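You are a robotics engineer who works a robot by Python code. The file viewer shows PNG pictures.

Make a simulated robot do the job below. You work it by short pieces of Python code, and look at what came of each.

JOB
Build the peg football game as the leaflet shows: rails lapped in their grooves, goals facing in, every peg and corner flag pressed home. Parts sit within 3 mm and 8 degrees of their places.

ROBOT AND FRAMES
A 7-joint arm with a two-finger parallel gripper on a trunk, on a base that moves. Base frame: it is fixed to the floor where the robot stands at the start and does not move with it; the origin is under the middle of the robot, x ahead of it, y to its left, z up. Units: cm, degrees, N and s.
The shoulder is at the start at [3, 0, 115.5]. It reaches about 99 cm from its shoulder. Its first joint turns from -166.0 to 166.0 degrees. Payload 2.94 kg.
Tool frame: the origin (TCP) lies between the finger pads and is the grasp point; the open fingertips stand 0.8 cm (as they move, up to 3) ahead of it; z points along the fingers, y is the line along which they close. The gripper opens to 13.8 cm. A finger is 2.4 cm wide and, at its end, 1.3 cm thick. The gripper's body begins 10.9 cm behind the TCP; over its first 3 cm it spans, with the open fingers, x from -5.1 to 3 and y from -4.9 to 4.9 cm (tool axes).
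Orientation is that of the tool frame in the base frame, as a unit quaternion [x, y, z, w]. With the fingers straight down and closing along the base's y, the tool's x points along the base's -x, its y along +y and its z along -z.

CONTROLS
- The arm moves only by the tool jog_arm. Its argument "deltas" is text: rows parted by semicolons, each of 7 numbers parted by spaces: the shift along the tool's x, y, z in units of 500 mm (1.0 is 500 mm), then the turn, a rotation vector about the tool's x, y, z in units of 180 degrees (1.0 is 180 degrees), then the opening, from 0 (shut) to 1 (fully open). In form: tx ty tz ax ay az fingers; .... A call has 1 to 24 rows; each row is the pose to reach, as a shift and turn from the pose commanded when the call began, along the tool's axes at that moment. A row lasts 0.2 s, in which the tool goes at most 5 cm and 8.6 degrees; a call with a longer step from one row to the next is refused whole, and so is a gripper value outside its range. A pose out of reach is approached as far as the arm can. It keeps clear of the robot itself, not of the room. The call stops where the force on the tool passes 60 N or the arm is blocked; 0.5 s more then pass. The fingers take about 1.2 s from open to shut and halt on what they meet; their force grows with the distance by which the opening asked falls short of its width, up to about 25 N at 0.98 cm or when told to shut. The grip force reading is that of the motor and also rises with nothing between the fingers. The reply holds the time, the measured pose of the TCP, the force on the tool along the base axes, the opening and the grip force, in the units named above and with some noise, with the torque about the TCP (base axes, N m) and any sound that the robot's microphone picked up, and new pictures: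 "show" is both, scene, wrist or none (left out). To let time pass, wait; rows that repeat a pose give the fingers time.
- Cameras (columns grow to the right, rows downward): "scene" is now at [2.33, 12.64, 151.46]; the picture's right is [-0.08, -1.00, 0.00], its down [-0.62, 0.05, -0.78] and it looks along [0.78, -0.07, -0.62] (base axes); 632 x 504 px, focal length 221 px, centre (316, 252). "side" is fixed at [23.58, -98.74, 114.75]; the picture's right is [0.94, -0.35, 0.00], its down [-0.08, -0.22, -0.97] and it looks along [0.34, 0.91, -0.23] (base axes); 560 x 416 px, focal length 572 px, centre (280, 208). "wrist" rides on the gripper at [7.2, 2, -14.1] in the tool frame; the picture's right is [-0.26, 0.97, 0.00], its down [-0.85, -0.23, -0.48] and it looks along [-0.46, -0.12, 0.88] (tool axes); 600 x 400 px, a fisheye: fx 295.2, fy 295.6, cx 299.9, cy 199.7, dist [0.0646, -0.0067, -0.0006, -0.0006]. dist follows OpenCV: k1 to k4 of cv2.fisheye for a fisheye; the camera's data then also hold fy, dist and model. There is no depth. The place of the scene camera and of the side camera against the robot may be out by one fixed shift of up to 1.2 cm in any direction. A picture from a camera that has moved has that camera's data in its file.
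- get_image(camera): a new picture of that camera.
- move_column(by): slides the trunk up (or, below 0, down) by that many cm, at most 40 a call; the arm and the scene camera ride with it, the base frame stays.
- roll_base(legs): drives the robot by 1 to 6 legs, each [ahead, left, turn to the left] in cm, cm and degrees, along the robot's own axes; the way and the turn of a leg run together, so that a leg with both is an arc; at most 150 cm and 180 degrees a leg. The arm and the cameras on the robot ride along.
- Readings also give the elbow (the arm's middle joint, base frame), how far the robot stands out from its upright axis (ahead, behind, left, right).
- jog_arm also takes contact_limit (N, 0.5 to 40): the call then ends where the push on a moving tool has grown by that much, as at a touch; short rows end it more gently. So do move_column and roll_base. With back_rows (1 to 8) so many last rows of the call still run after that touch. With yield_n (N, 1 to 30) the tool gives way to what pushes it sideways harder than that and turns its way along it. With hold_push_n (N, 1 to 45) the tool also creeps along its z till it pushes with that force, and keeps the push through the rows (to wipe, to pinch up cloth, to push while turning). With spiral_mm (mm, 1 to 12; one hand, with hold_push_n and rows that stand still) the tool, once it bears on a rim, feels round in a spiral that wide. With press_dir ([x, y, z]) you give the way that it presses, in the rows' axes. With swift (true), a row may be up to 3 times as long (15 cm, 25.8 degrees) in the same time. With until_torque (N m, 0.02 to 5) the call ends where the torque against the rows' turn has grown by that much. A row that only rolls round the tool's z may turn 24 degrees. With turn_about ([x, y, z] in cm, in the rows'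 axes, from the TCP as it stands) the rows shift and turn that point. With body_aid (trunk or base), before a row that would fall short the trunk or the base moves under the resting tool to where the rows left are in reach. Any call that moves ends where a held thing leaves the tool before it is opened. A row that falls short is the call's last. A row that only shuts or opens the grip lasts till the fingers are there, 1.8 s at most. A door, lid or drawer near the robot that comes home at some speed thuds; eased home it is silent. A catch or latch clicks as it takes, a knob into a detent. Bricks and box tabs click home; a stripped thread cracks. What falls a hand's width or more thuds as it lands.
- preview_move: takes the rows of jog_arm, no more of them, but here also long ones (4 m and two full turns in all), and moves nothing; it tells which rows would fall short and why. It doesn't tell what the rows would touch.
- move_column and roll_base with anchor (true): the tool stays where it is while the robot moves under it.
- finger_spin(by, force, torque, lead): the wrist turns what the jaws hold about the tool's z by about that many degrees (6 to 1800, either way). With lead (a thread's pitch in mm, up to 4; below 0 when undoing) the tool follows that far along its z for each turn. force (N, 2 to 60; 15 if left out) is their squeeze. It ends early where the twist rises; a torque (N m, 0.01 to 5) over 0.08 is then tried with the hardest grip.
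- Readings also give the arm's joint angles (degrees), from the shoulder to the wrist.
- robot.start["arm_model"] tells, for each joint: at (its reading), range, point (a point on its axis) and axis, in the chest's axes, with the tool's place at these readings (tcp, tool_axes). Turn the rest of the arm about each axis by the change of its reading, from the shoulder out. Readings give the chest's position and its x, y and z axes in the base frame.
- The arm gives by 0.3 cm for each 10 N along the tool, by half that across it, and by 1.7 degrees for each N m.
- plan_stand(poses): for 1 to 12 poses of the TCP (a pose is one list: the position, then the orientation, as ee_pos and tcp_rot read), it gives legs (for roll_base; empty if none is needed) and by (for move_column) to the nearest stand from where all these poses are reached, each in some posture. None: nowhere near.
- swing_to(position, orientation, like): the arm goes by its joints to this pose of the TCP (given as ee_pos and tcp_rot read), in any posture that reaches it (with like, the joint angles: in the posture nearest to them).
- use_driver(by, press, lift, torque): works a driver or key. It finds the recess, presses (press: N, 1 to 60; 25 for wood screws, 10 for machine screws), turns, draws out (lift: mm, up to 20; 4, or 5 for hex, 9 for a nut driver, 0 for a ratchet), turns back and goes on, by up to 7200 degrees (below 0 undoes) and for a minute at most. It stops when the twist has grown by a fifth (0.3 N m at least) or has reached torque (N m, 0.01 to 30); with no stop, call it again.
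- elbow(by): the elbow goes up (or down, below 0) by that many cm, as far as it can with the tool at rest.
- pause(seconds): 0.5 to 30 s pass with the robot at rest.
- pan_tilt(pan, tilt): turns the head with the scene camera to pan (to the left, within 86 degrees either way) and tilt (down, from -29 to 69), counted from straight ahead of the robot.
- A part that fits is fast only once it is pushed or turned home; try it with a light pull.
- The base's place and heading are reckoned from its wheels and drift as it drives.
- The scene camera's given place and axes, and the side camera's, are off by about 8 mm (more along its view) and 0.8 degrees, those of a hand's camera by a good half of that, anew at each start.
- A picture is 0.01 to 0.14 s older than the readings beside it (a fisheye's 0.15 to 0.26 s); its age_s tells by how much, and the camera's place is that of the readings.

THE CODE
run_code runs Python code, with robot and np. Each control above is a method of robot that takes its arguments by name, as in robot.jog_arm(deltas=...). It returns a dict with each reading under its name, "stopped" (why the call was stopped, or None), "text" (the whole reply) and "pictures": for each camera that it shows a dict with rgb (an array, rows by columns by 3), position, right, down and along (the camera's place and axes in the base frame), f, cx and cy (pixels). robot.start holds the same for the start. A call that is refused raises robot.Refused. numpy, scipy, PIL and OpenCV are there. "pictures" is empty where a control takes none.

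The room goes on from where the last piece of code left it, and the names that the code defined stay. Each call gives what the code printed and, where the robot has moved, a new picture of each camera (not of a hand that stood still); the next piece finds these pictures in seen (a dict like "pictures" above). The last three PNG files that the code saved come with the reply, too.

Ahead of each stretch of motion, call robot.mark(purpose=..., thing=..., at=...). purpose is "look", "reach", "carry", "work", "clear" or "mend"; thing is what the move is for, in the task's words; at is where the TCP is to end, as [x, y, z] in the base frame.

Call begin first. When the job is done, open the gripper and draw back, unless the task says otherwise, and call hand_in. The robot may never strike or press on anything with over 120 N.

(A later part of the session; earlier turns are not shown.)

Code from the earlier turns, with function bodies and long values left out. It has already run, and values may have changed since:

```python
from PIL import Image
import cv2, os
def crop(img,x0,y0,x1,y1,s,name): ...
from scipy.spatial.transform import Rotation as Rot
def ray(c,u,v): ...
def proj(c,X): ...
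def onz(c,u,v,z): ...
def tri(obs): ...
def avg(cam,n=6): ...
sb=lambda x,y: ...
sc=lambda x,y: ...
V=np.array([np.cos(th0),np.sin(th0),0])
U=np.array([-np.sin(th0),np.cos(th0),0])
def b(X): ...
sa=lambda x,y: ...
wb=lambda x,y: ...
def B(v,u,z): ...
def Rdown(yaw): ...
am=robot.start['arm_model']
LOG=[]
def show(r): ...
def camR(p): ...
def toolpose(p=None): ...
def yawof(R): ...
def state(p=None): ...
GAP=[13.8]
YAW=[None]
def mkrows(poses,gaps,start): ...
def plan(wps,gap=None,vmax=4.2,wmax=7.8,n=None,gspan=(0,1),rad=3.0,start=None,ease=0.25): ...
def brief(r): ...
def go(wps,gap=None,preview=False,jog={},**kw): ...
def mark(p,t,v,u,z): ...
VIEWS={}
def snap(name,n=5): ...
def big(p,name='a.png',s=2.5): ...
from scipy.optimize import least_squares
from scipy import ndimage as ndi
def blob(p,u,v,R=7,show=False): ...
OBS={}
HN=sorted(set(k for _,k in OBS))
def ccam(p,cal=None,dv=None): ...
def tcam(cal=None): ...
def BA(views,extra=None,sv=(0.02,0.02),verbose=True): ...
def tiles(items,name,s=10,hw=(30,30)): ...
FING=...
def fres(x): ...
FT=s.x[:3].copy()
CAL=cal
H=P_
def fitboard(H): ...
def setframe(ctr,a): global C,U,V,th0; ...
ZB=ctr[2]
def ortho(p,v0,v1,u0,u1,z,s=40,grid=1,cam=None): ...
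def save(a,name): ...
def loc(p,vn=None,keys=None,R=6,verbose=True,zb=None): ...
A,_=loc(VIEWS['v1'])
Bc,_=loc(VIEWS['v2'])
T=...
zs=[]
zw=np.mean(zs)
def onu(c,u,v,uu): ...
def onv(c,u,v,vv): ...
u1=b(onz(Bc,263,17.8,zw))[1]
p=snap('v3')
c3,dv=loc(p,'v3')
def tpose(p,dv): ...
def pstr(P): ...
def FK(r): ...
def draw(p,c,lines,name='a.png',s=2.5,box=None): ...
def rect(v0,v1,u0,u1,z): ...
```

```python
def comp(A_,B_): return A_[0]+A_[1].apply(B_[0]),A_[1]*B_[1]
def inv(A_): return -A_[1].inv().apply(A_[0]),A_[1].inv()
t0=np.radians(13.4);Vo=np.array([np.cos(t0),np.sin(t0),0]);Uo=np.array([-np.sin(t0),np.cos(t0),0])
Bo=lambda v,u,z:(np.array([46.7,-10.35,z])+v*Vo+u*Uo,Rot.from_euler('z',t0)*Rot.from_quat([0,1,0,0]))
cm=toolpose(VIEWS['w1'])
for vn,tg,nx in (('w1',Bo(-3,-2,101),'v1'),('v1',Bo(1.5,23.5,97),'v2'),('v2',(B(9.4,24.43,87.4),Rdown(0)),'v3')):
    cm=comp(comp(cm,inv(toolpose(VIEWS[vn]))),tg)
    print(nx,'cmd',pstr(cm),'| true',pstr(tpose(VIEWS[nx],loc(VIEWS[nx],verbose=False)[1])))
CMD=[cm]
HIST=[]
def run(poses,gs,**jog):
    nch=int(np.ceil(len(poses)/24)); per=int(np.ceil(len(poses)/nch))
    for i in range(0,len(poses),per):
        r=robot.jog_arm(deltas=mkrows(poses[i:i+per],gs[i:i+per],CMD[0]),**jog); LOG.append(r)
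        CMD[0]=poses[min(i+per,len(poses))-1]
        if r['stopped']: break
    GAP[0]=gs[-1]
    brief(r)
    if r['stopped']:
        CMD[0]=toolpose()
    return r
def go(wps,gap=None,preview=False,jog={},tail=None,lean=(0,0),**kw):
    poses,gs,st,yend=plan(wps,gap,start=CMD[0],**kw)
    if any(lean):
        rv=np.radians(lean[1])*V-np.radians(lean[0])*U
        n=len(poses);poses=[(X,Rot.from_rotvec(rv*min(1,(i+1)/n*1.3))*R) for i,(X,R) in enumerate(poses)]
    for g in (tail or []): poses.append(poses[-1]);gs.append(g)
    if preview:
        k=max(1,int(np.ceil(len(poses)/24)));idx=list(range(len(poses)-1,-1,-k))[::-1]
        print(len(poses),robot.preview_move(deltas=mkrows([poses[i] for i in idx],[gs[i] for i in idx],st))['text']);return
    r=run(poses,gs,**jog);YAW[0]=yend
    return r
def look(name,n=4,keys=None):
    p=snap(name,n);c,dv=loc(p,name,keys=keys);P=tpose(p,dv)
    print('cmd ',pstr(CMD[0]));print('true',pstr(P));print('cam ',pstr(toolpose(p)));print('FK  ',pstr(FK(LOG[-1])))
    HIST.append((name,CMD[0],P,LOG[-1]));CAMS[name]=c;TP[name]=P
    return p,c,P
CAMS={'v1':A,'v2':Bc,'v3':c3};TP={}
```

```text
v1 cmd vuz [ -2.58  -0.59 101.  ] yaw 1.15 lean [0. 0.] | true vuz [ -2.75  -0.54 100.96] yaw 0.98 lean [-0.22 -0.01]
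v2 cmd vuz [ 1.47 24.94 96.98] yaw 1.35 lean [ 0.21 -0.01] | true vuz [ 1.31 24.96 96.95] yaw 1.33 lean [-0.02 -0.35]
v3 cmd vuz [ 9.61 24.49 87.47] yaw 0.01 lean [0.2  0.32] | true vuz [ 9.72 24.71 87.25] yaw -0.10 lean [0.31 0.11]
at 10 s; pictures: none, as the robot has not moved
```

```python
mark('reach','first white rail',9.4,24.43,87.4)
r=go([(9.4,24.3,87.5,0.05)],gap=1.8,n=2,tail=[0,0])
p,c,P=look('g1')
draw(p,c,[rect(-9.25,28.05,23.93,24.93,86.35),rect(-9.25,28.05,28.74,29.74,86.35),rect(9.05,10.1,-18.7,18.7,ZB),rect(-11.6,11.6,16.1,17.15,ZB)])
```

```text
t 11.0 stop None ee [ 9.4  24.51 87.37] F [-0.1, -0.3, 0.7] M [0.0, -0.02, 0.0] gap 0.99 grip 24.6 q [-36.7, 45.2, -6.7, 93.4, 7.0, 42.2, 27.2]
  >> mean force: [-0.02, 0.08, 0.72]
  >> joints allow a turn about the tool's z of: [180.0, -240.0]
loc 7 / 7 rms 0.12 dv(v,u,z) [0.183 0.069 0.004] rot [0.004 0.028 0.032]
cmd  vuz [ 9.4 24.3 87.5] yaw 0.05 lean [0. 0.]
true vuz [ 9.48 24.5  87.34] yaw -0.20 lean [-0.17 -0.24]
cam  vuz [ 9.3  24.43 87.34] yaw -0.23 lean [-0.14 -0.25]
FK   vuz [ 9.2  24.47 87.41] yaw -0.04 lean [-0.3  -0.25]
at 11 s; pictures: scene, wrist, side, a.png
```

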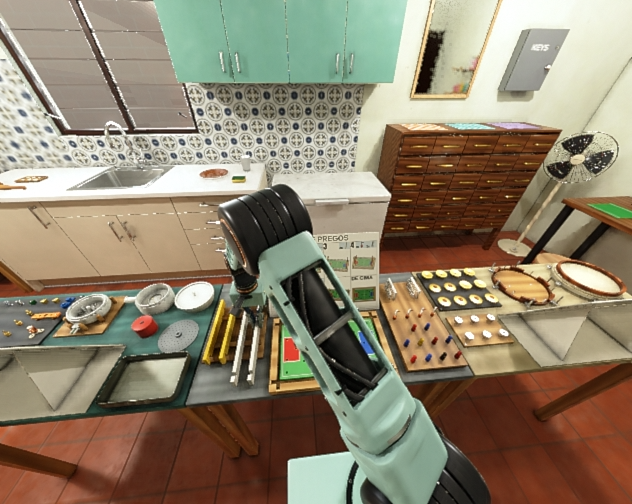

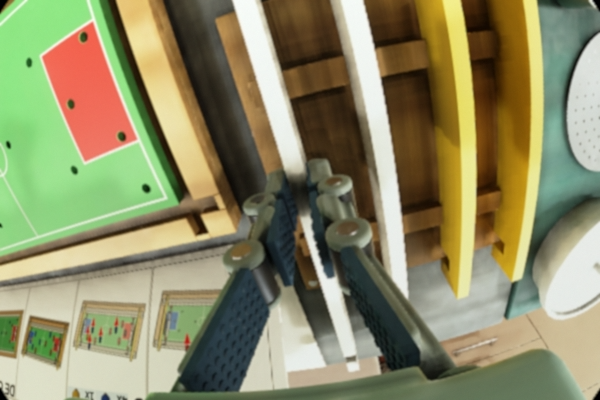

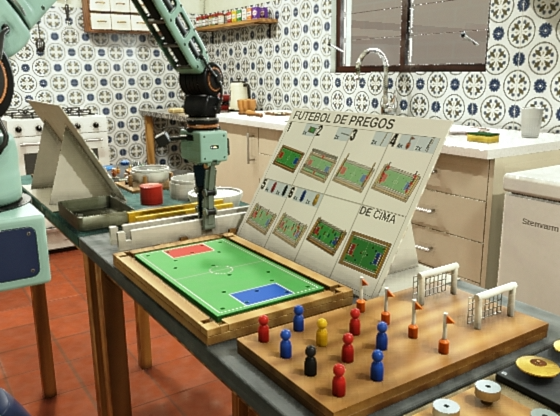

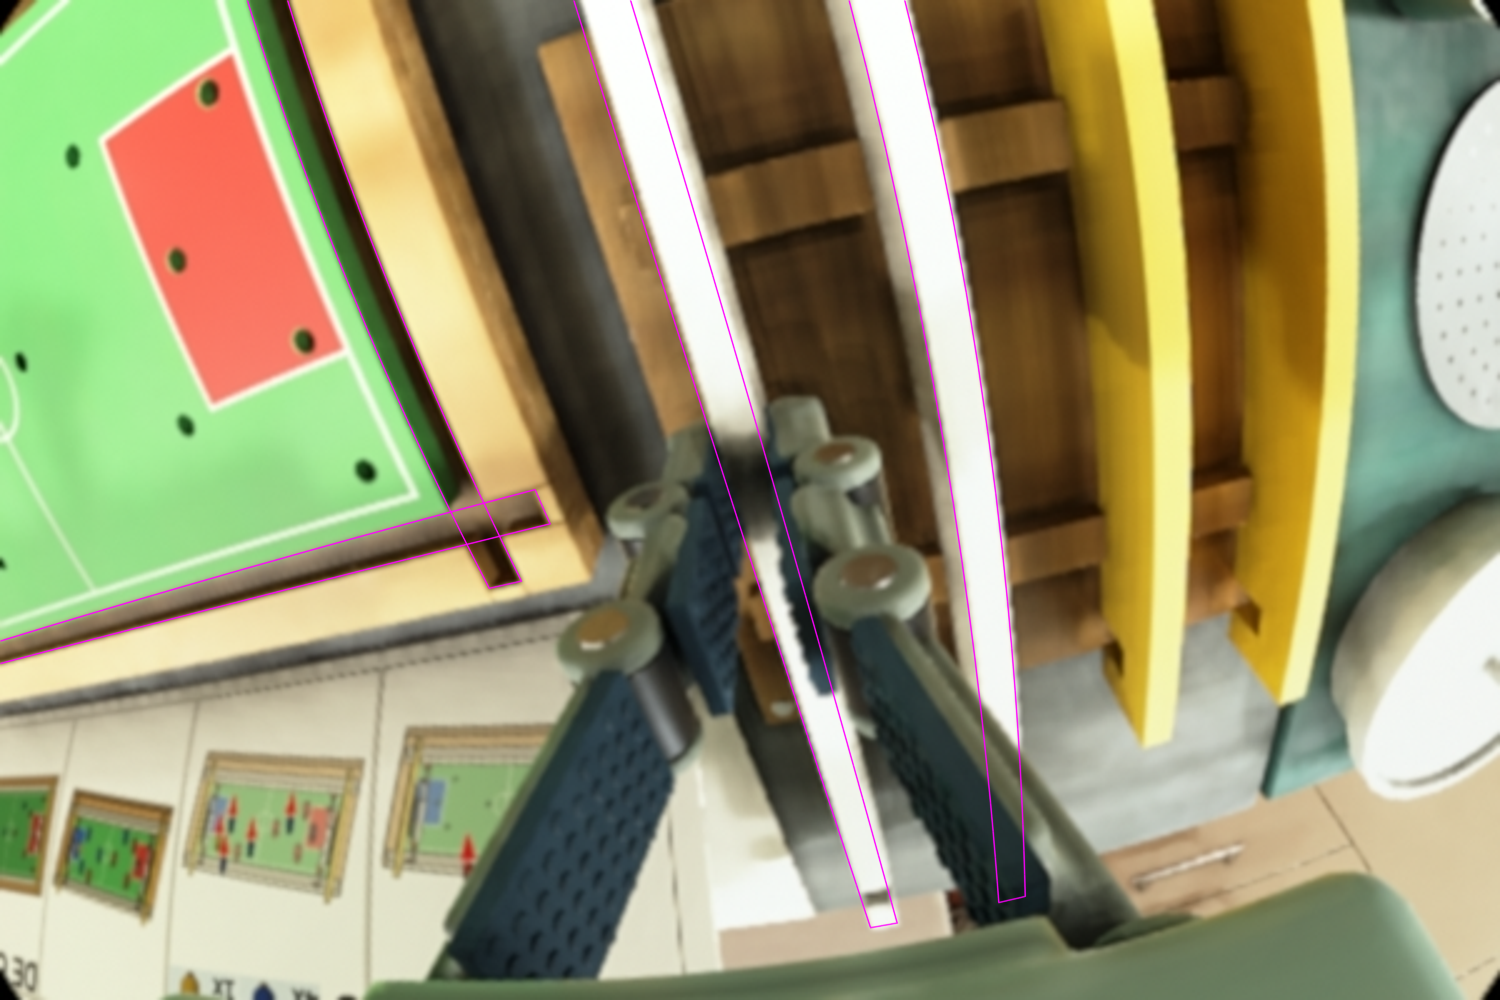

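```python
f=lambda x,y:(x/2.5-.5,y/2.5-.5)
X,e=tri([(CAMS['v1'],*f(1203,532)),(CAMS['v2'],*f(740,612))]);print('BL',b(X),e)
X,e=tri([(CAMS['v1'],*f(1272,737)),(CAMS['v2'],*f(741,872))]);print('5',b(X),e)
X,e=tri([(CAMS['v1'],*f(908,845)),(CAMS['v2'],*f(371,908))]);print('yel',b(X),e)
X,e=tri([(CAMS['v1'],*f(842,710)),(CAMS['v2'],*f(348,765))]);print('pic',b(X),e)
X,e=tri([(CAMS['v1'],*f(668,880)),(CAMS['v2'],*f(211,895))]);print('D',b(X),e)
def leafdist(P):  # distance of board-frame points to the leaflet's face (rectangle)
    o=np.array([12.6,0,82.0]);e1=np.array([0,1,0.]);e2=np.array([np.sin(np.radians(31)),0,np.cos(np.radians(31))])
    d=P-o;a=np.clip(d@e1,-21.6,21.6);c=np.clip(d@e2,0,32)
    return np.linalg.norm(d-a[:,None]*e1-c[:,None]*e2,axis=1)
def check(wps,half=18.7,**kw):
    poses,gs,st,_=plan(wps,start=CMD[0],**kw)
    loc_=np.array([[x,0,z] for x in np.linspace(-half,half,21) for z in (1,4.6)])
    for X,R in poses:
        Pw=X+R.apply(loc_);Pb=np.array([b(q) for q in Pw]);print(np.round(b(X),1),round(yawof(R)),'leaf',leafdist(Pb).min().round(1),'minv',Pb[:,0].min().round(1))
wps=[(9.4,24.5,93.5,0),(3,17,94,35),(5,3,93,85),(9.55,0,92,90),(9.55,0,89.6,90)]
check(wps,vmax=3.5,wmax=7)
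go(wps,vmax=3.5,wmax=7,preview=True)
```

```text
BL [14.329 20.971 82.248] [0.07788627432072169, 0.07788627432069535]
5 [19.693 19.931 92.891] [0.10363599594876208, 0.10363599594878309]
yel [20.444  1.145 93.245] [0.014459921049087296, 0.014459921049115539]
pic [16.696 -0.871 86.943] [0.10603615363864212, 0.10603615363862934]
D [ 20.191 -10.666  93.302] [0.11675984313232358, 0.11675984313229444]
[ 9.4 24.3 88. ] 0 leaf 2.7 minv -9.3
[ 9.4 24.4 89.4] 0 leaf 2.8 minv -9.3
[ 9.3 24.3 91.8] 1 leaf 2.9 minv -9.4
[ 8.1 23.  93.5] 7 leaf 2.5 minv -10.4
[ 6.9 21.5 93.7] 14 leaf 2.3 minv -11.3
[ 5.6 20.1 93.8] 21 leaf 2.5 minv -11.9
[ 4.4 18.6 93.9] 28 leaf 3.1 minv -12.2
[ 3.6 17.  93.9] 34 leaf 3.5 minv -11.8
[ 3.4 15.2 93.9] 41 leaf 3.9 minv -10.7
[ 3.5 13.3 93.7] 48 leaf 4.1 minv -8.9
[ 3.8 11.4 93.6] 55 leaf 4.3 minv -6.9
[ 4.1  9.5 93.5] 62 leaf 4.9 minv -4.7
[ 4.4  7.5 93.3] 69 leaf 5.6 minv -2.4
[ 4.6  5.6 93.2] 76 leaf 6.6 minv 0.0
[ 5.4  3.5 92.9] 83 leaf 7.4 minv 3.0
[ 7.5  1.3 92.4] 88 leaf 6.7 minv 6.8
[ 9.3  0.1 91.5] 90 leaf 5.2 minv 9.3
[ 9.6 -0.  90.1] 90 leaf 4.4 minv 9.5
[ 9.6 -0.  89.6] 90 leaf 4.2 minv 9.5
19 every row is in reach
at 11 s; pictures: scene, wrist, side
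```

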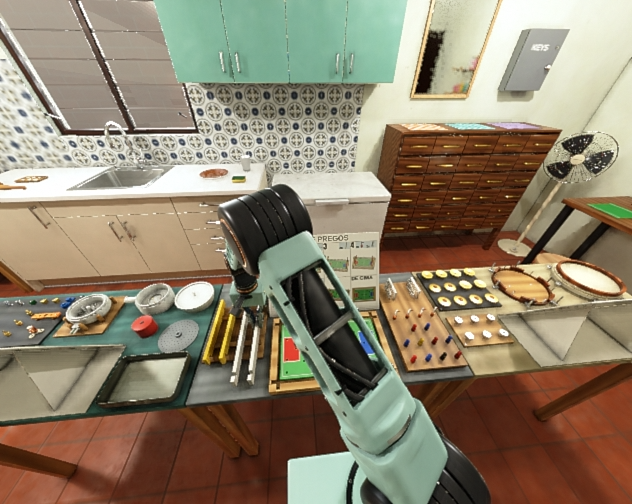

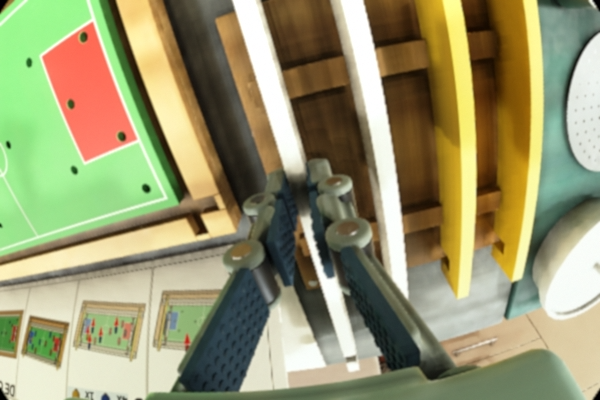

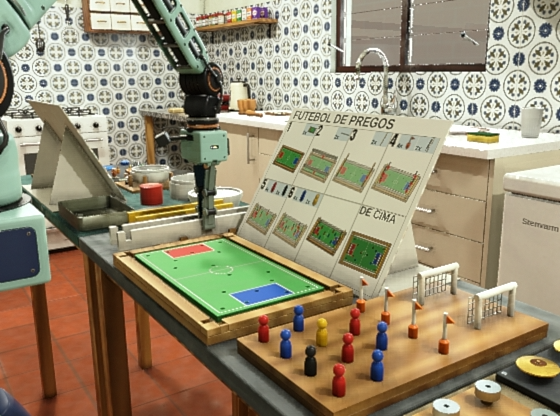

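```python
mark('carry','first white rail',9.55,0,89.5)
wps=[(9.4,24.4,93.5,0),(3,18.5,94,35),(5,3,93,85),(9.55,0,92,90),(9.55,0,89.5,90)]
r=go(wps,vmax=3.2,wmax=6.5)
p,c,P=look('h1')
GRV=[rect(9.05,10.1,-18.7,18.7,ZB),rect(-10.1,-9.05,-18.7,18.7,ZB),rect(-11.6,11.6,16.1,17.15,ZB),rect(-11.6,11.6,-17.15,-16.1,ZB)]
draw(p,c,GRV)
```

```text
t 15.7 stop None ee [ 9.51  0.1  89.46] F [0.6, -0.6, -0.3] M [-0.01, 0.03, 0.01] gap 0.99 grip 24.7 q [2.8, 34.2, 9.7, 111.4, -10.0, 35.2, -76.2]
  >> joints allow a turn about the tool's z of: [310.0, -140.0]
loc 10 / 11 rms 0.13 dv(v,u,z) [ 0.148 -0.114 -0.032] rot [-0.297  0.007  0.03 ]
cmd  vuz [ 9.55 -0.   89.5 ] yaw 90.00 lean [0. 0.]
true vuz [ 9.72 -0.03 89.41] yaw 89.91 lean [-0.05 -0.53]
cam  vuz [ 9.57  0.09 89.44] yaw 89.88 lean [ 0.02 -0.24]
FK   vuz [ 9.44  0.15 89.46] yaw 90.07 lean [ 0.02 -0.31]
at 16 s; pictures: scene, wrist, side, a.png
```

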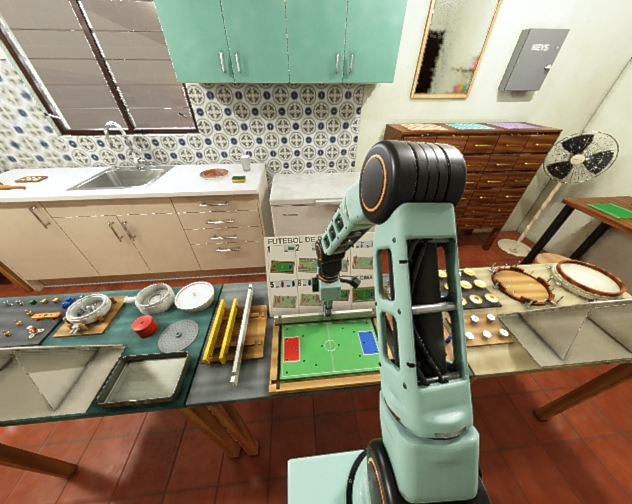

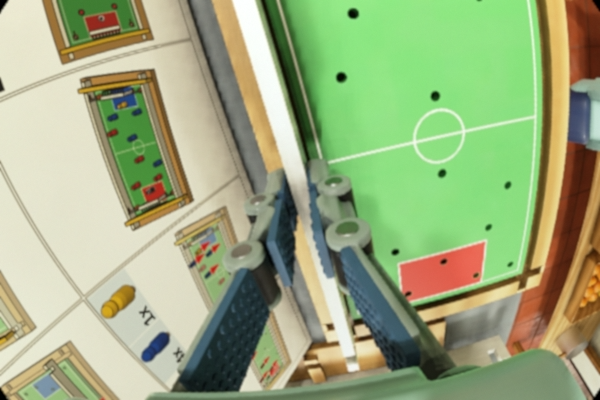

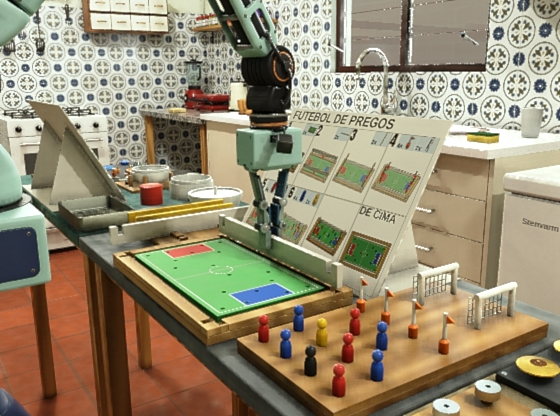

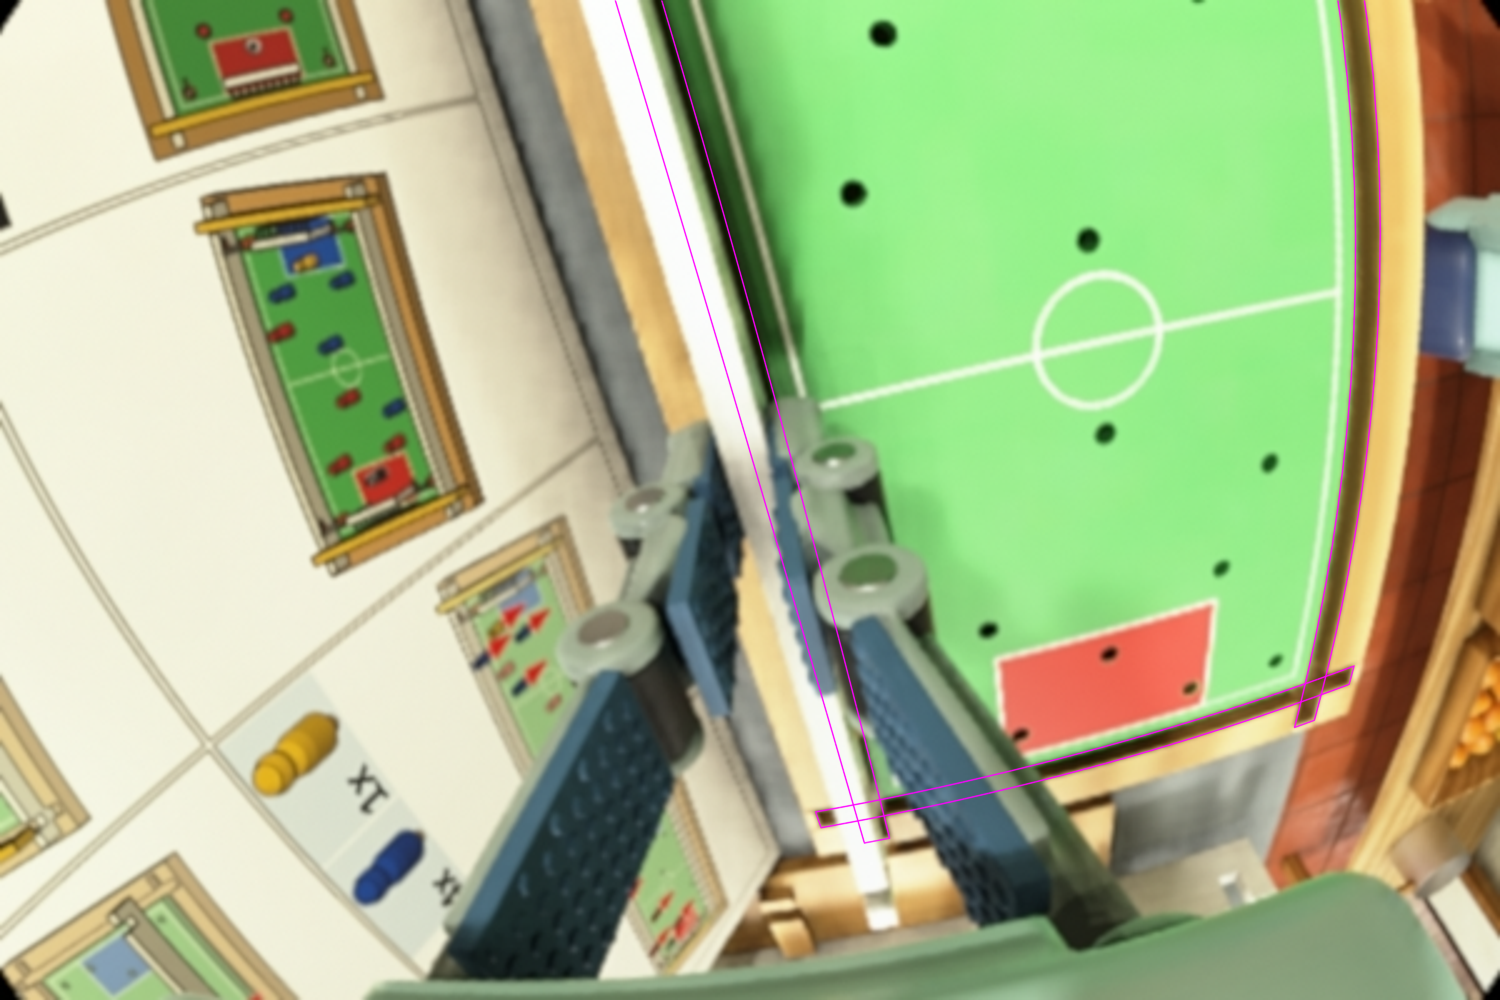

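```python
for sv in [(0.08,0.03),(0.08,0.06)]:
    cal,P_,D_=BA(['w1','v1','v2','v3','g1','h1'],extra=lambda c:(c[:3]-FT)/np.array([.06,.05,.15]),sv=sv)
    print(fitboard(P_)[0],np.degrees(fitboard(P_)[1:]), b(P_['cFL']),b(P_['cNR']))
im=Image.fromarray(p['rgb'][0:240,30:210]).resize((180*6,240*6),Image.BICUBIC).rotate(-105,expand=True,resample=Image.BICUBIC);im.save('a.png')
```

```text
cal [-0.104 -0.044  0.586  0.241  0.74  -0.001] z 84.285 sd [0.049 0.046 0.158 0.06  0.082 0.099 0.169]
w1 10 rms 0.1 dv [ 0.04   0.042  0.064  0.011 -0.002 -0.008]
v1 15 rms 0.08 dv [-0.056 -0.033 -0.089 -0.004  0.     0.028]
v2 17 rms 0.08 dv [-0.024 -0.058  0.039 -0.012  0.001 -0.017]
v3 6 rms 0.08 dv [-0.003  0.111  0.003  0.002 -0.003 -0.009]
g1 7 rms 0.04 dv [ 0.081  0.001 -0.001 -0.001  0.002  0.007]
h1 10 rms 0.05 dv [-0.022 -0.028 -0.03  -0.002  0.001  0.003]
[ 46.471 -11.868  84.285] [12.242 12.22 ] [ 7.07  14.185 84.285] [ -7.398 -14.101  84.285]
cal [-0.107 -0.047  0.586  0.233  0.755 -0.008] z 84.29 sd [0.049 0.045 0.158 0.066 0.086 0.104 0.17 ]
w1 10 rms 0.09 dv [ 0.035  0.031  0.047  0.036 -0.008 -0.025]
v1 15 rms 0.06 dv [-0.051 -0.033 -0.079 -0.009  0.004  0.059]
v2 17 rms 0.06 dv [-0.018 -0.053  0.029 -0.05   0.007 -0.03 ]
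v3 6 rms 0.06 dv [-0.003  0.108  0.008  0.005 -0.009 -0.032]
g1 7 rms 0.04 dv [ 0.072  0.002  0.002 -0.004  0.005  0.022]
h1 10 rms 0.05 dv [-0.023 -0.021 -0.022 -0.006  0.003  0.012]
[ 46.469 -11.868  84.29 ] [12.254 12.237] [ 7.063 14.189 84.29 ] [ -7.39  -14.107  84.29 ]
at 16 s; pictures: a.png
```

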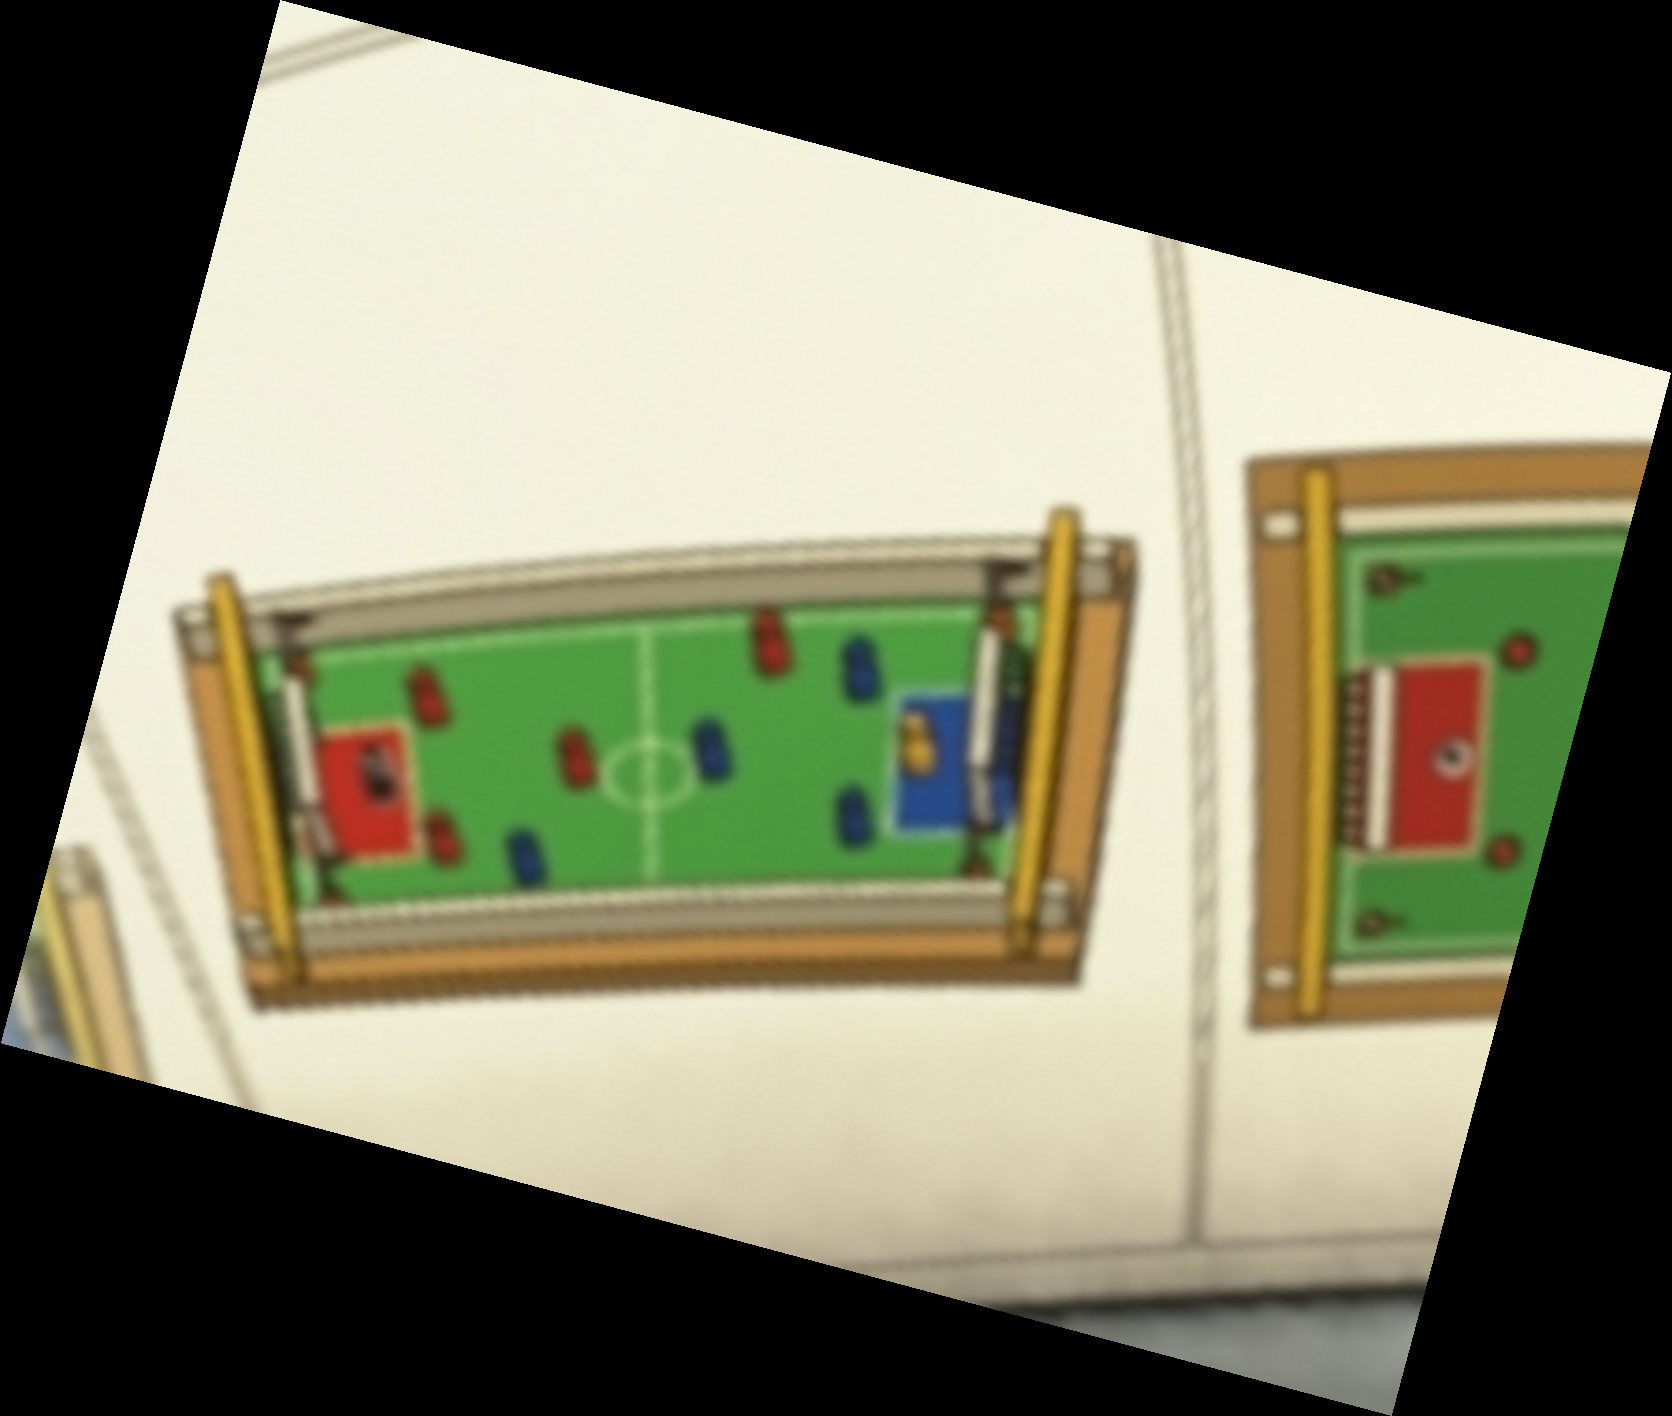

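```python
def fing_extra(cal_):
    c=tcam(cal_)
    def fr(x):
        out=[]
        for i,(g,L) in enumerate(FING.items()):
            for sx,sy,u,v in L: out+=list((proj(c,[sx*x[0],sy*(g/2+x[4]),x[1+i]])[0]-[u,v])/0.7)
        return np.r_[out,(x[1]-0.8)/0.07,(x[3]-3.0)/0.07,x[4]/0.1]
    x=np.array([1.164,.78,2.667,3.02,.075])
    for _ in range(2):
        f0=fr(x);J=np.stack([(fr(x+np.eye(5)[i]*1e-4)-f0)/1e-4 for i in range(5)],1);x=x-np.linalg.lstsq(J,f0,rcond=None)[0]
    return fr(x)
def recal(views):
    global CAL,H,ZB
    cal,P_,D_=BA(views,extra=fing_extra,sv=(0.07,0.04))
    CAL=cal;H=P_;ctr,a1,a2=fitboard(H);setframe(ctr,(2*a1+a2)/3);ZB=ctr[2]
    for vn in views:
        CAMS[vn]=ccam(VIEWS[vn],None,D_[vn][2]);TP[vn]=tpose(VIEWS[vn],D_[vn][2])
    print(ctr,np.degrees([a1,a2]))
recal(['w1','v1','v2','v3','g1','h1'])
for k in HN: print(k,b(H[k]))
A,Bc=CAMS['v1'],CAMS['v2'];RP={}
for k,(p1,p2) in T.items():
    X,e=tri([(A,*p1),(Bc,*p2)]);RP[k]=b(X);print(k,b(X),np.round(e,2))
for vn in ('g1','h1'): print(vn,pstr(TP[vn]))
tiles([(VIEWS['v3'],348,355),(VIEWS['g1'],350,355),(VIEWS['h1'],350,355),(VIEWS['v3'],246,30),(VIEWS['g1'],250,30),(VIEWS['h1'],250,30)],'a.png',s=9,hw=(28,30))
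```

```text
cal [-0.145 -0.064  0.553  0.23   0.755  0.04 ] z 84.327 sd [0.051 0.028 0.115 0.059 0.083 0.079 0.118]
w1 10 rms 0.09 dv [ 0.013  0.058  0.052  0.025 -0.001 -0.008]
v1 15 rms 0.07 dv [-0.062 -0.018 -0.09  -0.006  0.002  0.043]
v2 17 rms 0.07 dv [-0.011 -0.049  0.036 -0.026  0.001 -0.022]
v3 6 rms 0.08 dv [ 0.004  0.109  0.005  0.003 -0.005 -0.016]
g1 7 rms 0.04 dv [ 0.085  0.002  0.002 -0.002  0.003  0.013]
h1 10 rms 0.05 dv [-0.014 -0.065 -0.028 -0.004  0.001  0.008]
[ 46.495 -11.866  84.327] [12.204 12.173]
cFL [ 7.23  14.151 84.327]
cFR [  7.228 -14.142  84.327]
cNL [-7.222 14.15  84.327]
cNR [ -7.217 -14.13   84.327]
dLF [ 4.219  8.831 84.327]
dLN [-4.21   8.828 84.327]
dRF [ 4.203 -8.825 84.327]
dRN [-4.214 -8.814 84.327]
fL [-5.827  5.217 84.327]
fR [ 5.818 -5.221 84.327]
gLF [ 3.409 14.138 84.327]
gLN [-3.414 14.143 84.327]
gRF [  3.441 -14.141  84.327]
gRN [ -3.428 -14.153  84.327]
kL [-0.001 11.224 84.327]
kR [  0.003 -11.249  84.327]
mL [-0.004  2.801 84.327]
mR [-0.014 -2.809 84.327]
w1 near [-9.264 24.373 86.506] [0.02 0.02]
w1 n1 [-7.769 24.324 86.469] [0.04 0.04]
w1 n2 [-6.705 24.355 86.522] [0.01 0.01]
w2 near [-9.254 29.156 86.515] [0.02 0.02]
w2 n1 [-7.747 29.133 86.504] [0.01 0.01]
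w2 n2 [-6.676 29.163 86.535] [0.05 0.05]
w2 n3 [25.323 29.167 86.558] [0.03 0.03]
w2 n4 [26.415 29.164 86.476] [0.08 0.08]
w2 far [28.153 29.146 86.394] [0.04 0.04]
y1 near [-2.223 34.046 86.369] [0.04 0.04]
y2 far [21.081 38.927 86.437] [0.02 0.02]
g1 vuz [ 9.5  24.4  87.34] yaw -0.16 lean [-0.15 -0.25]
h1 vuz [ 9.69  0.01 89.41] yaw 89.94 lean [ 0.02 -0.25]
at 16 s; pictures: a.png
```

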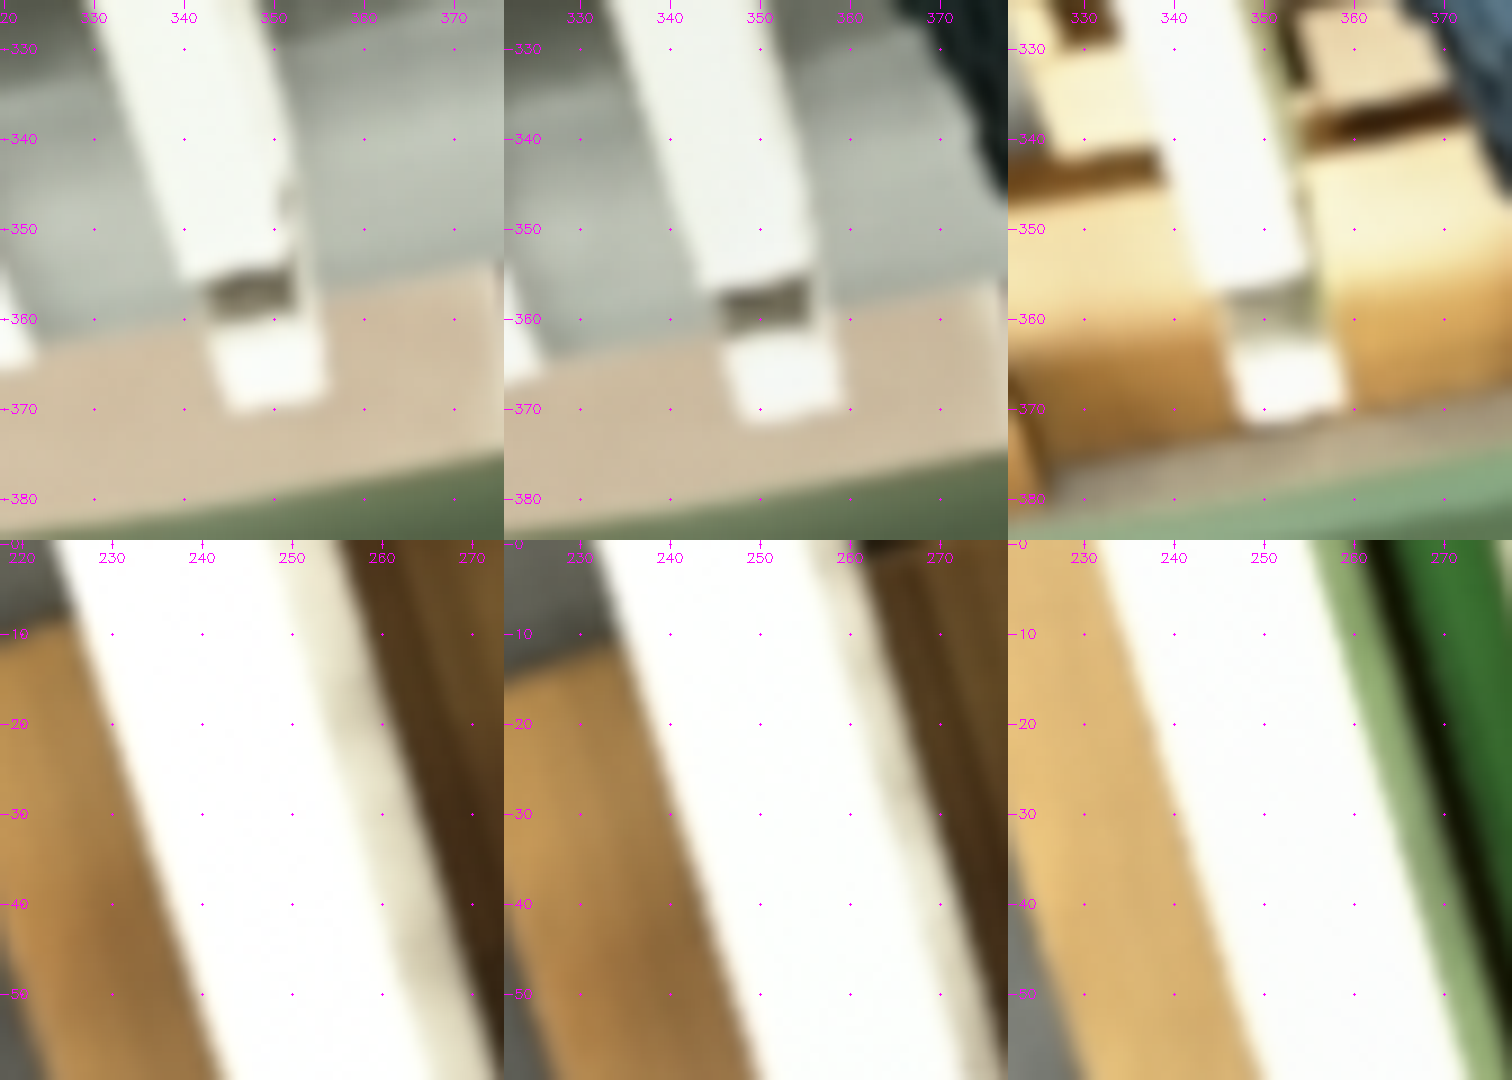

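```python
def profile(p,c,P0,P1,dirn,half=1.0,n=201,m=30,ch=None):
    ts=np.linspace(-half,half,n);L=np.linspace(P0,P1,m)
    X=L[:,None,:]+ts[None,:,None]*dirn
    q=proj(c,X.reshape(-1,3)).reshape(m,n,2).astype(np.float32)
    a=cv2.remap(p['rgb'].astype(np.float32),q[...,0],q[...,1],cv2.INTER_CUBIC).mean(0)
    return ts,a
def edges(ts,a,k=4,gam=1.0):
    a=255*(np.clip(a,0,255)/255)**gam
    g=np.linalg.norm(ndi.gaussian_filter1d(a,2,axis=0,order=1),axis=1)
    idx=[i for i in range(1,len(g)-1) if g[i]>g[i-1] and g[i]>=g[i+1]]
    idx=sorted(sorted(idx,key=lambda i:-g[i])[:k]);return [(round(float(ts[i]),3),round(float(g[i]),1)) for i in idx]
for gam in (1,2.2):
    print('gam',gam)
    print('near groove h1',edges(*profile(VIEWS['h1'],CAMS['h1'],B(-9.55,-6,ZB),B(-9.55,6,ZB),V),gam=gam))
    print('near groove v1',edges(*profile(VIEWS['v1'],CAMS['v1'],B(-9.55,-8,ZB),B(-9.55,8,ZB),V),gam=gam))
    print('far groove g1',edges(*profile(VIEWS['g1'],CAMS['g1'],B(9.55,6,ZB),B(9.55,15,ZB),V),gam=gam))
    print('left groove g1',edges(*profile(VIEWS['g1'],CAMS['g1'],B(0,16.6,ZB),B(7,16.6,ZB),U),gam=gam))
    print('left groove end far g1',edges(*profile(VIEWS['g1'],CAMS['g1'],B(11.5,16.4,ZB),B(11.5,16.8,ZB),V),gam=gam))
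    print('left groove stub g1',edges(*profile(VIEWS['g1'],CAMS['g1'],B(10.5,16.6,ZB),B(11.2,16.6,ZB),U),gam=gam))
    print('far groove end g1',edges(*profile(VIEWS['g1'],CAMS['g1'],B(9.3,18.6,ZB),B(9.8,18.6,ZB),U),gam=gam))
    print('far groove stub g1',edges(*profile(VIEWS['g1'],CAMS['g1'],B(9.55,17.5,ZB),B(9.55,18.3,ZB),V),gam=gam))
    for v0,v1 in ((1,3),(4,7),(20,24),(26.8,27.7)):
        print('rail g1',v0,edges(*profile(VIEWS['g1'],CAMS['g1'],B(v0,24.4,86.5),B(v1,24.4,86.5),U),gam=gam))
    print('rail along g1',edges(*profile(VIEWS['g1'],CAMS['g1'],B(26.6,24.2,86.5),B(26.6,24.5,86.5),V,half=2.2,n=441),gam=gam))
    print('rail along v3',edges(*profile(VIEWS['v3'],CAMS['v3'],B(26.6,24.2,86.5),B(26.6,24.5,86.5),V,half=2.2,n=441),gam=gam))
    print('rail along v2',edges(*profile(VIEWS['v2'],CAMS['v2'],B(26.6,24.2,86.5),B(26.6,24.5,86.5),V,half=2.2,n=441),gam=gam))
    print('rail along near v2',edges(*profile(VIEWS['v2'],CAMS['v2'],B(-8,24.2,86.5),B(-8,24.5,86.5),V,half=1.8,n=361),gam=gam))
    print('rail along near v1',edges(*profile(VIEWS['v1'],CAMS['v1'],B(-8,24.2,86.5),B(-8,24.5,86.5),V,half=1.8,n=361),gam=gam))
```

```text
gam 1
near groove h1 [(-0.97, 0.1), (-0.48, 6.5), (0.51, 6.9), (0.97, 1.8)]
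near groove v1 [(-0.52, 5.7), (0.28, 3.1), (0.55, 7.2), (0.97, 1.1)]
far groove g1 [(-0.54, 3.2), (-0.35, 1.7), (0.15, 5.6), (0.52, 12.4)]
left groove g1 [(-0.57, 10.4), (0.01, 3.9), (0.31, 1.0), (0.52, 17.5)]
left groove end far g1 [(-0.29, 1.3), (0.06, 14.3), (0.56, 8.4), (0.96, 2.5)]
left groove stub g1 [(-0.57, 9.2), (-0.04, 4.1), (0.5, 15.3), (0.78, 0.5)]
far groove end g1 [(-0.61, 1.0), (-0.22, 0.9), (0.01, 10.5), (0.47, 10.6)]
far groove stub g1 [(-0.61, 5.7), (-0.24, 1.0), (0.16, 6.0), (0.53, 12.4)]
rail g1 1 [(-0.83, 1.4), (-0.45, 20.0), (0.59, 6.2), (0.8, 20.9)]
rail g1 4 [(-0.89, 1.0), (-0.46, 17.9), (0.57, 7.2), (0.79, 18.1)]
rail g1 20 [(-0.73, 0.4), (-0.51, 9.2), (0.74, 8.6), (0.95, 0.4)]
rail g1 26.8 [(-0.91, 0.1), (-0.51, 4.6), (0.24, 0.1), (0.54, 4.8)]
rail along g1 [(-1.32, 6.7), (-1.21, 6.5), (-0.47, 5.4), (-0.35, 4.7)]
rail along v3 [(-1.36, 7.1), (-0.48, 5.2), (1.24, 2.6), (1.35, 2.6)]
rail along v2 [(-1.32, 4.9), (-1.14, 5.5), (-0.46, 3.8), (-0.26, 4.4)]
rail along near v2 [(-1.28, 9.7), (0.3, 3.4), (0.54, 1.6), (1.36, 2.8)]
rail along near v1 [(-1.28, 9.4), (0.27, 13.2), (1.22, 11.4), (1.31, 10.4)]
gam 2.2
near groove h1 [(-0.97, 0.1), (-0.54, 8.2), (0.55, 8.1), (0.97, 2.2)]
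near groove v1 [(-0.54, 7.9), (0.26, 2.9), (0.58, 8.9), (0.97, 1.3)]
far groove g1 [(-0.97, 0.7), (-0.57, 4.5), (0.11, 2.9), (0.57, 13.8)]
left groove g1 [(-0.6, 11.4), (-0.02, 1.5), (0.56, 19.7), (0.76, 0.7)]
left groove end far g1 [(-0.3, 0.3), (0.13, 16.0), (0.52, 12.2), (0.96, 1.6)]
left groove stub g1 [(-0.62, 11.0), (-0.07, 1.6), (0.56, 16.6), (0.78, 0.9)]
far groove end g1 [(-0.93, 0.5), (-0.62, 0.6), (0.05, 11.6), (0.44, 11.6)]
far groove stub g1 [(-0.62, 7.5), (0.12, 3.1), (0.57, 12.5), (0.95, 1.2)]
rail g1 1 [(-0.83, 1.4), (-0.43, 30.0), (0.59, 11.9), (0.77, 21.5)]
rail g1 4 [(-0.89, 1.0), (-0.44, 26.1), (0.57, 13.3), (0.76, 17.6)]
rail g1 20 [(-0.73, 0.4), (-0.49, 14.3), (0.72, 12.7), (0.95, 0.4)]
rail g1 26.8 [(-0.5, 8.3), (0.05, 0.2), (0.24, 0.3), (0.53, 8.6)]
rail along g1 [(-1.34, 10.2), (-0.44, 7.1), (-0.33, 7.8), (1.38, 4.5)]
rail along v3 [(-1.48, 9.5), (-1.39, 9.5), (-0.46, 7.4), (-0.35, 6.7)]
rail along v2 [(-1.34, 7.8), (-1.17, 6.2), (-0.24, 6.1), (-0.04, 5.1)]
rail along near v2 [(-1.26, 16.6), (0.29, 6.4), (0.54, 2.9), (1.36, 5.4)]
rail along near v1 [(-1.2, 15.7), (0.18, 16.6), (0.26, 17.8), (1.32, 16.7)]
at 16 s; pictures: none, as the robot has not moved
```

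```python
def shift(P,dv=0,du=0,dz=0,dyaw=0,dl=(0,0)):
    rv=np.radians(dl[1])*V-np.radians(dl[0])*U+np.radians(dyaw)*np.array([0,0,1.])
    return P[0]+dv*V+du*U+np.array([0,0,dz]),Rot.from_rotvec(rv)*P[1]
def lower(dz,dv=0,du=0,dyaw=0,dl=(0,0),step=0.15,nlat=3,gap=None,**jog):
    n=max(nlat,int(np.ceil(abs(dz)/step)));P0=CMD[0];poses=[]
    for i in range(1,n+1):
        f=min(1,i/nlat);poses.append(shift(P0,dv*f,du*f,dz*i/n,dyaw*f,(dl[0]*f,dl[1]*f)))
    g=GAP[0] if gap is None else gap
    return run(poses,[g]*n,**jog)
mark('carry','first white rail',9.55,0.15,87.9)
r=lower(-1.9,dv=-0.12,du=0.17,dyaw=0.03,step=0.14,nlat=2,contact_limit=5)
p,c,P=look('h2')
draw(p,c,GRV)
```

```text
t 18.7 stop None ee [ 9.58  0.4  87.76] F [0.8, 0.1, 2.6] M [-0.08, -0.06, 0.02] gap 0.99 grip 25.1 q [2.5, 36.1, 9.3, 111.8, -10.5, 32.8, -75.7]
  >> joints allow a turn about the tool's z of: [310.0, -140.0]
loc 8 / 8 rms 0.09 dv(v,u,z) [-0.215 -0.1    0.015] rot [-0.01   0.025 -0.007]
cmd  vuz [ 9.57  0.15 87.6 ] yaw 90.09 lean [0. 0.]
true vuz [ 9.56  0.17 87.76] yaw 89.89 lean [ 0.14 -0.02]
cam  vuz [ 9.78  0.27 87.74] yaw 89.90 lean [ 0.17 -0.02]
FK   vuz [ 9.45  0.17 87.79] yaw 90.07 lean [ 0.12 -0.19]
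at 19 s; pictures: scene, wrist, side, a.png
```

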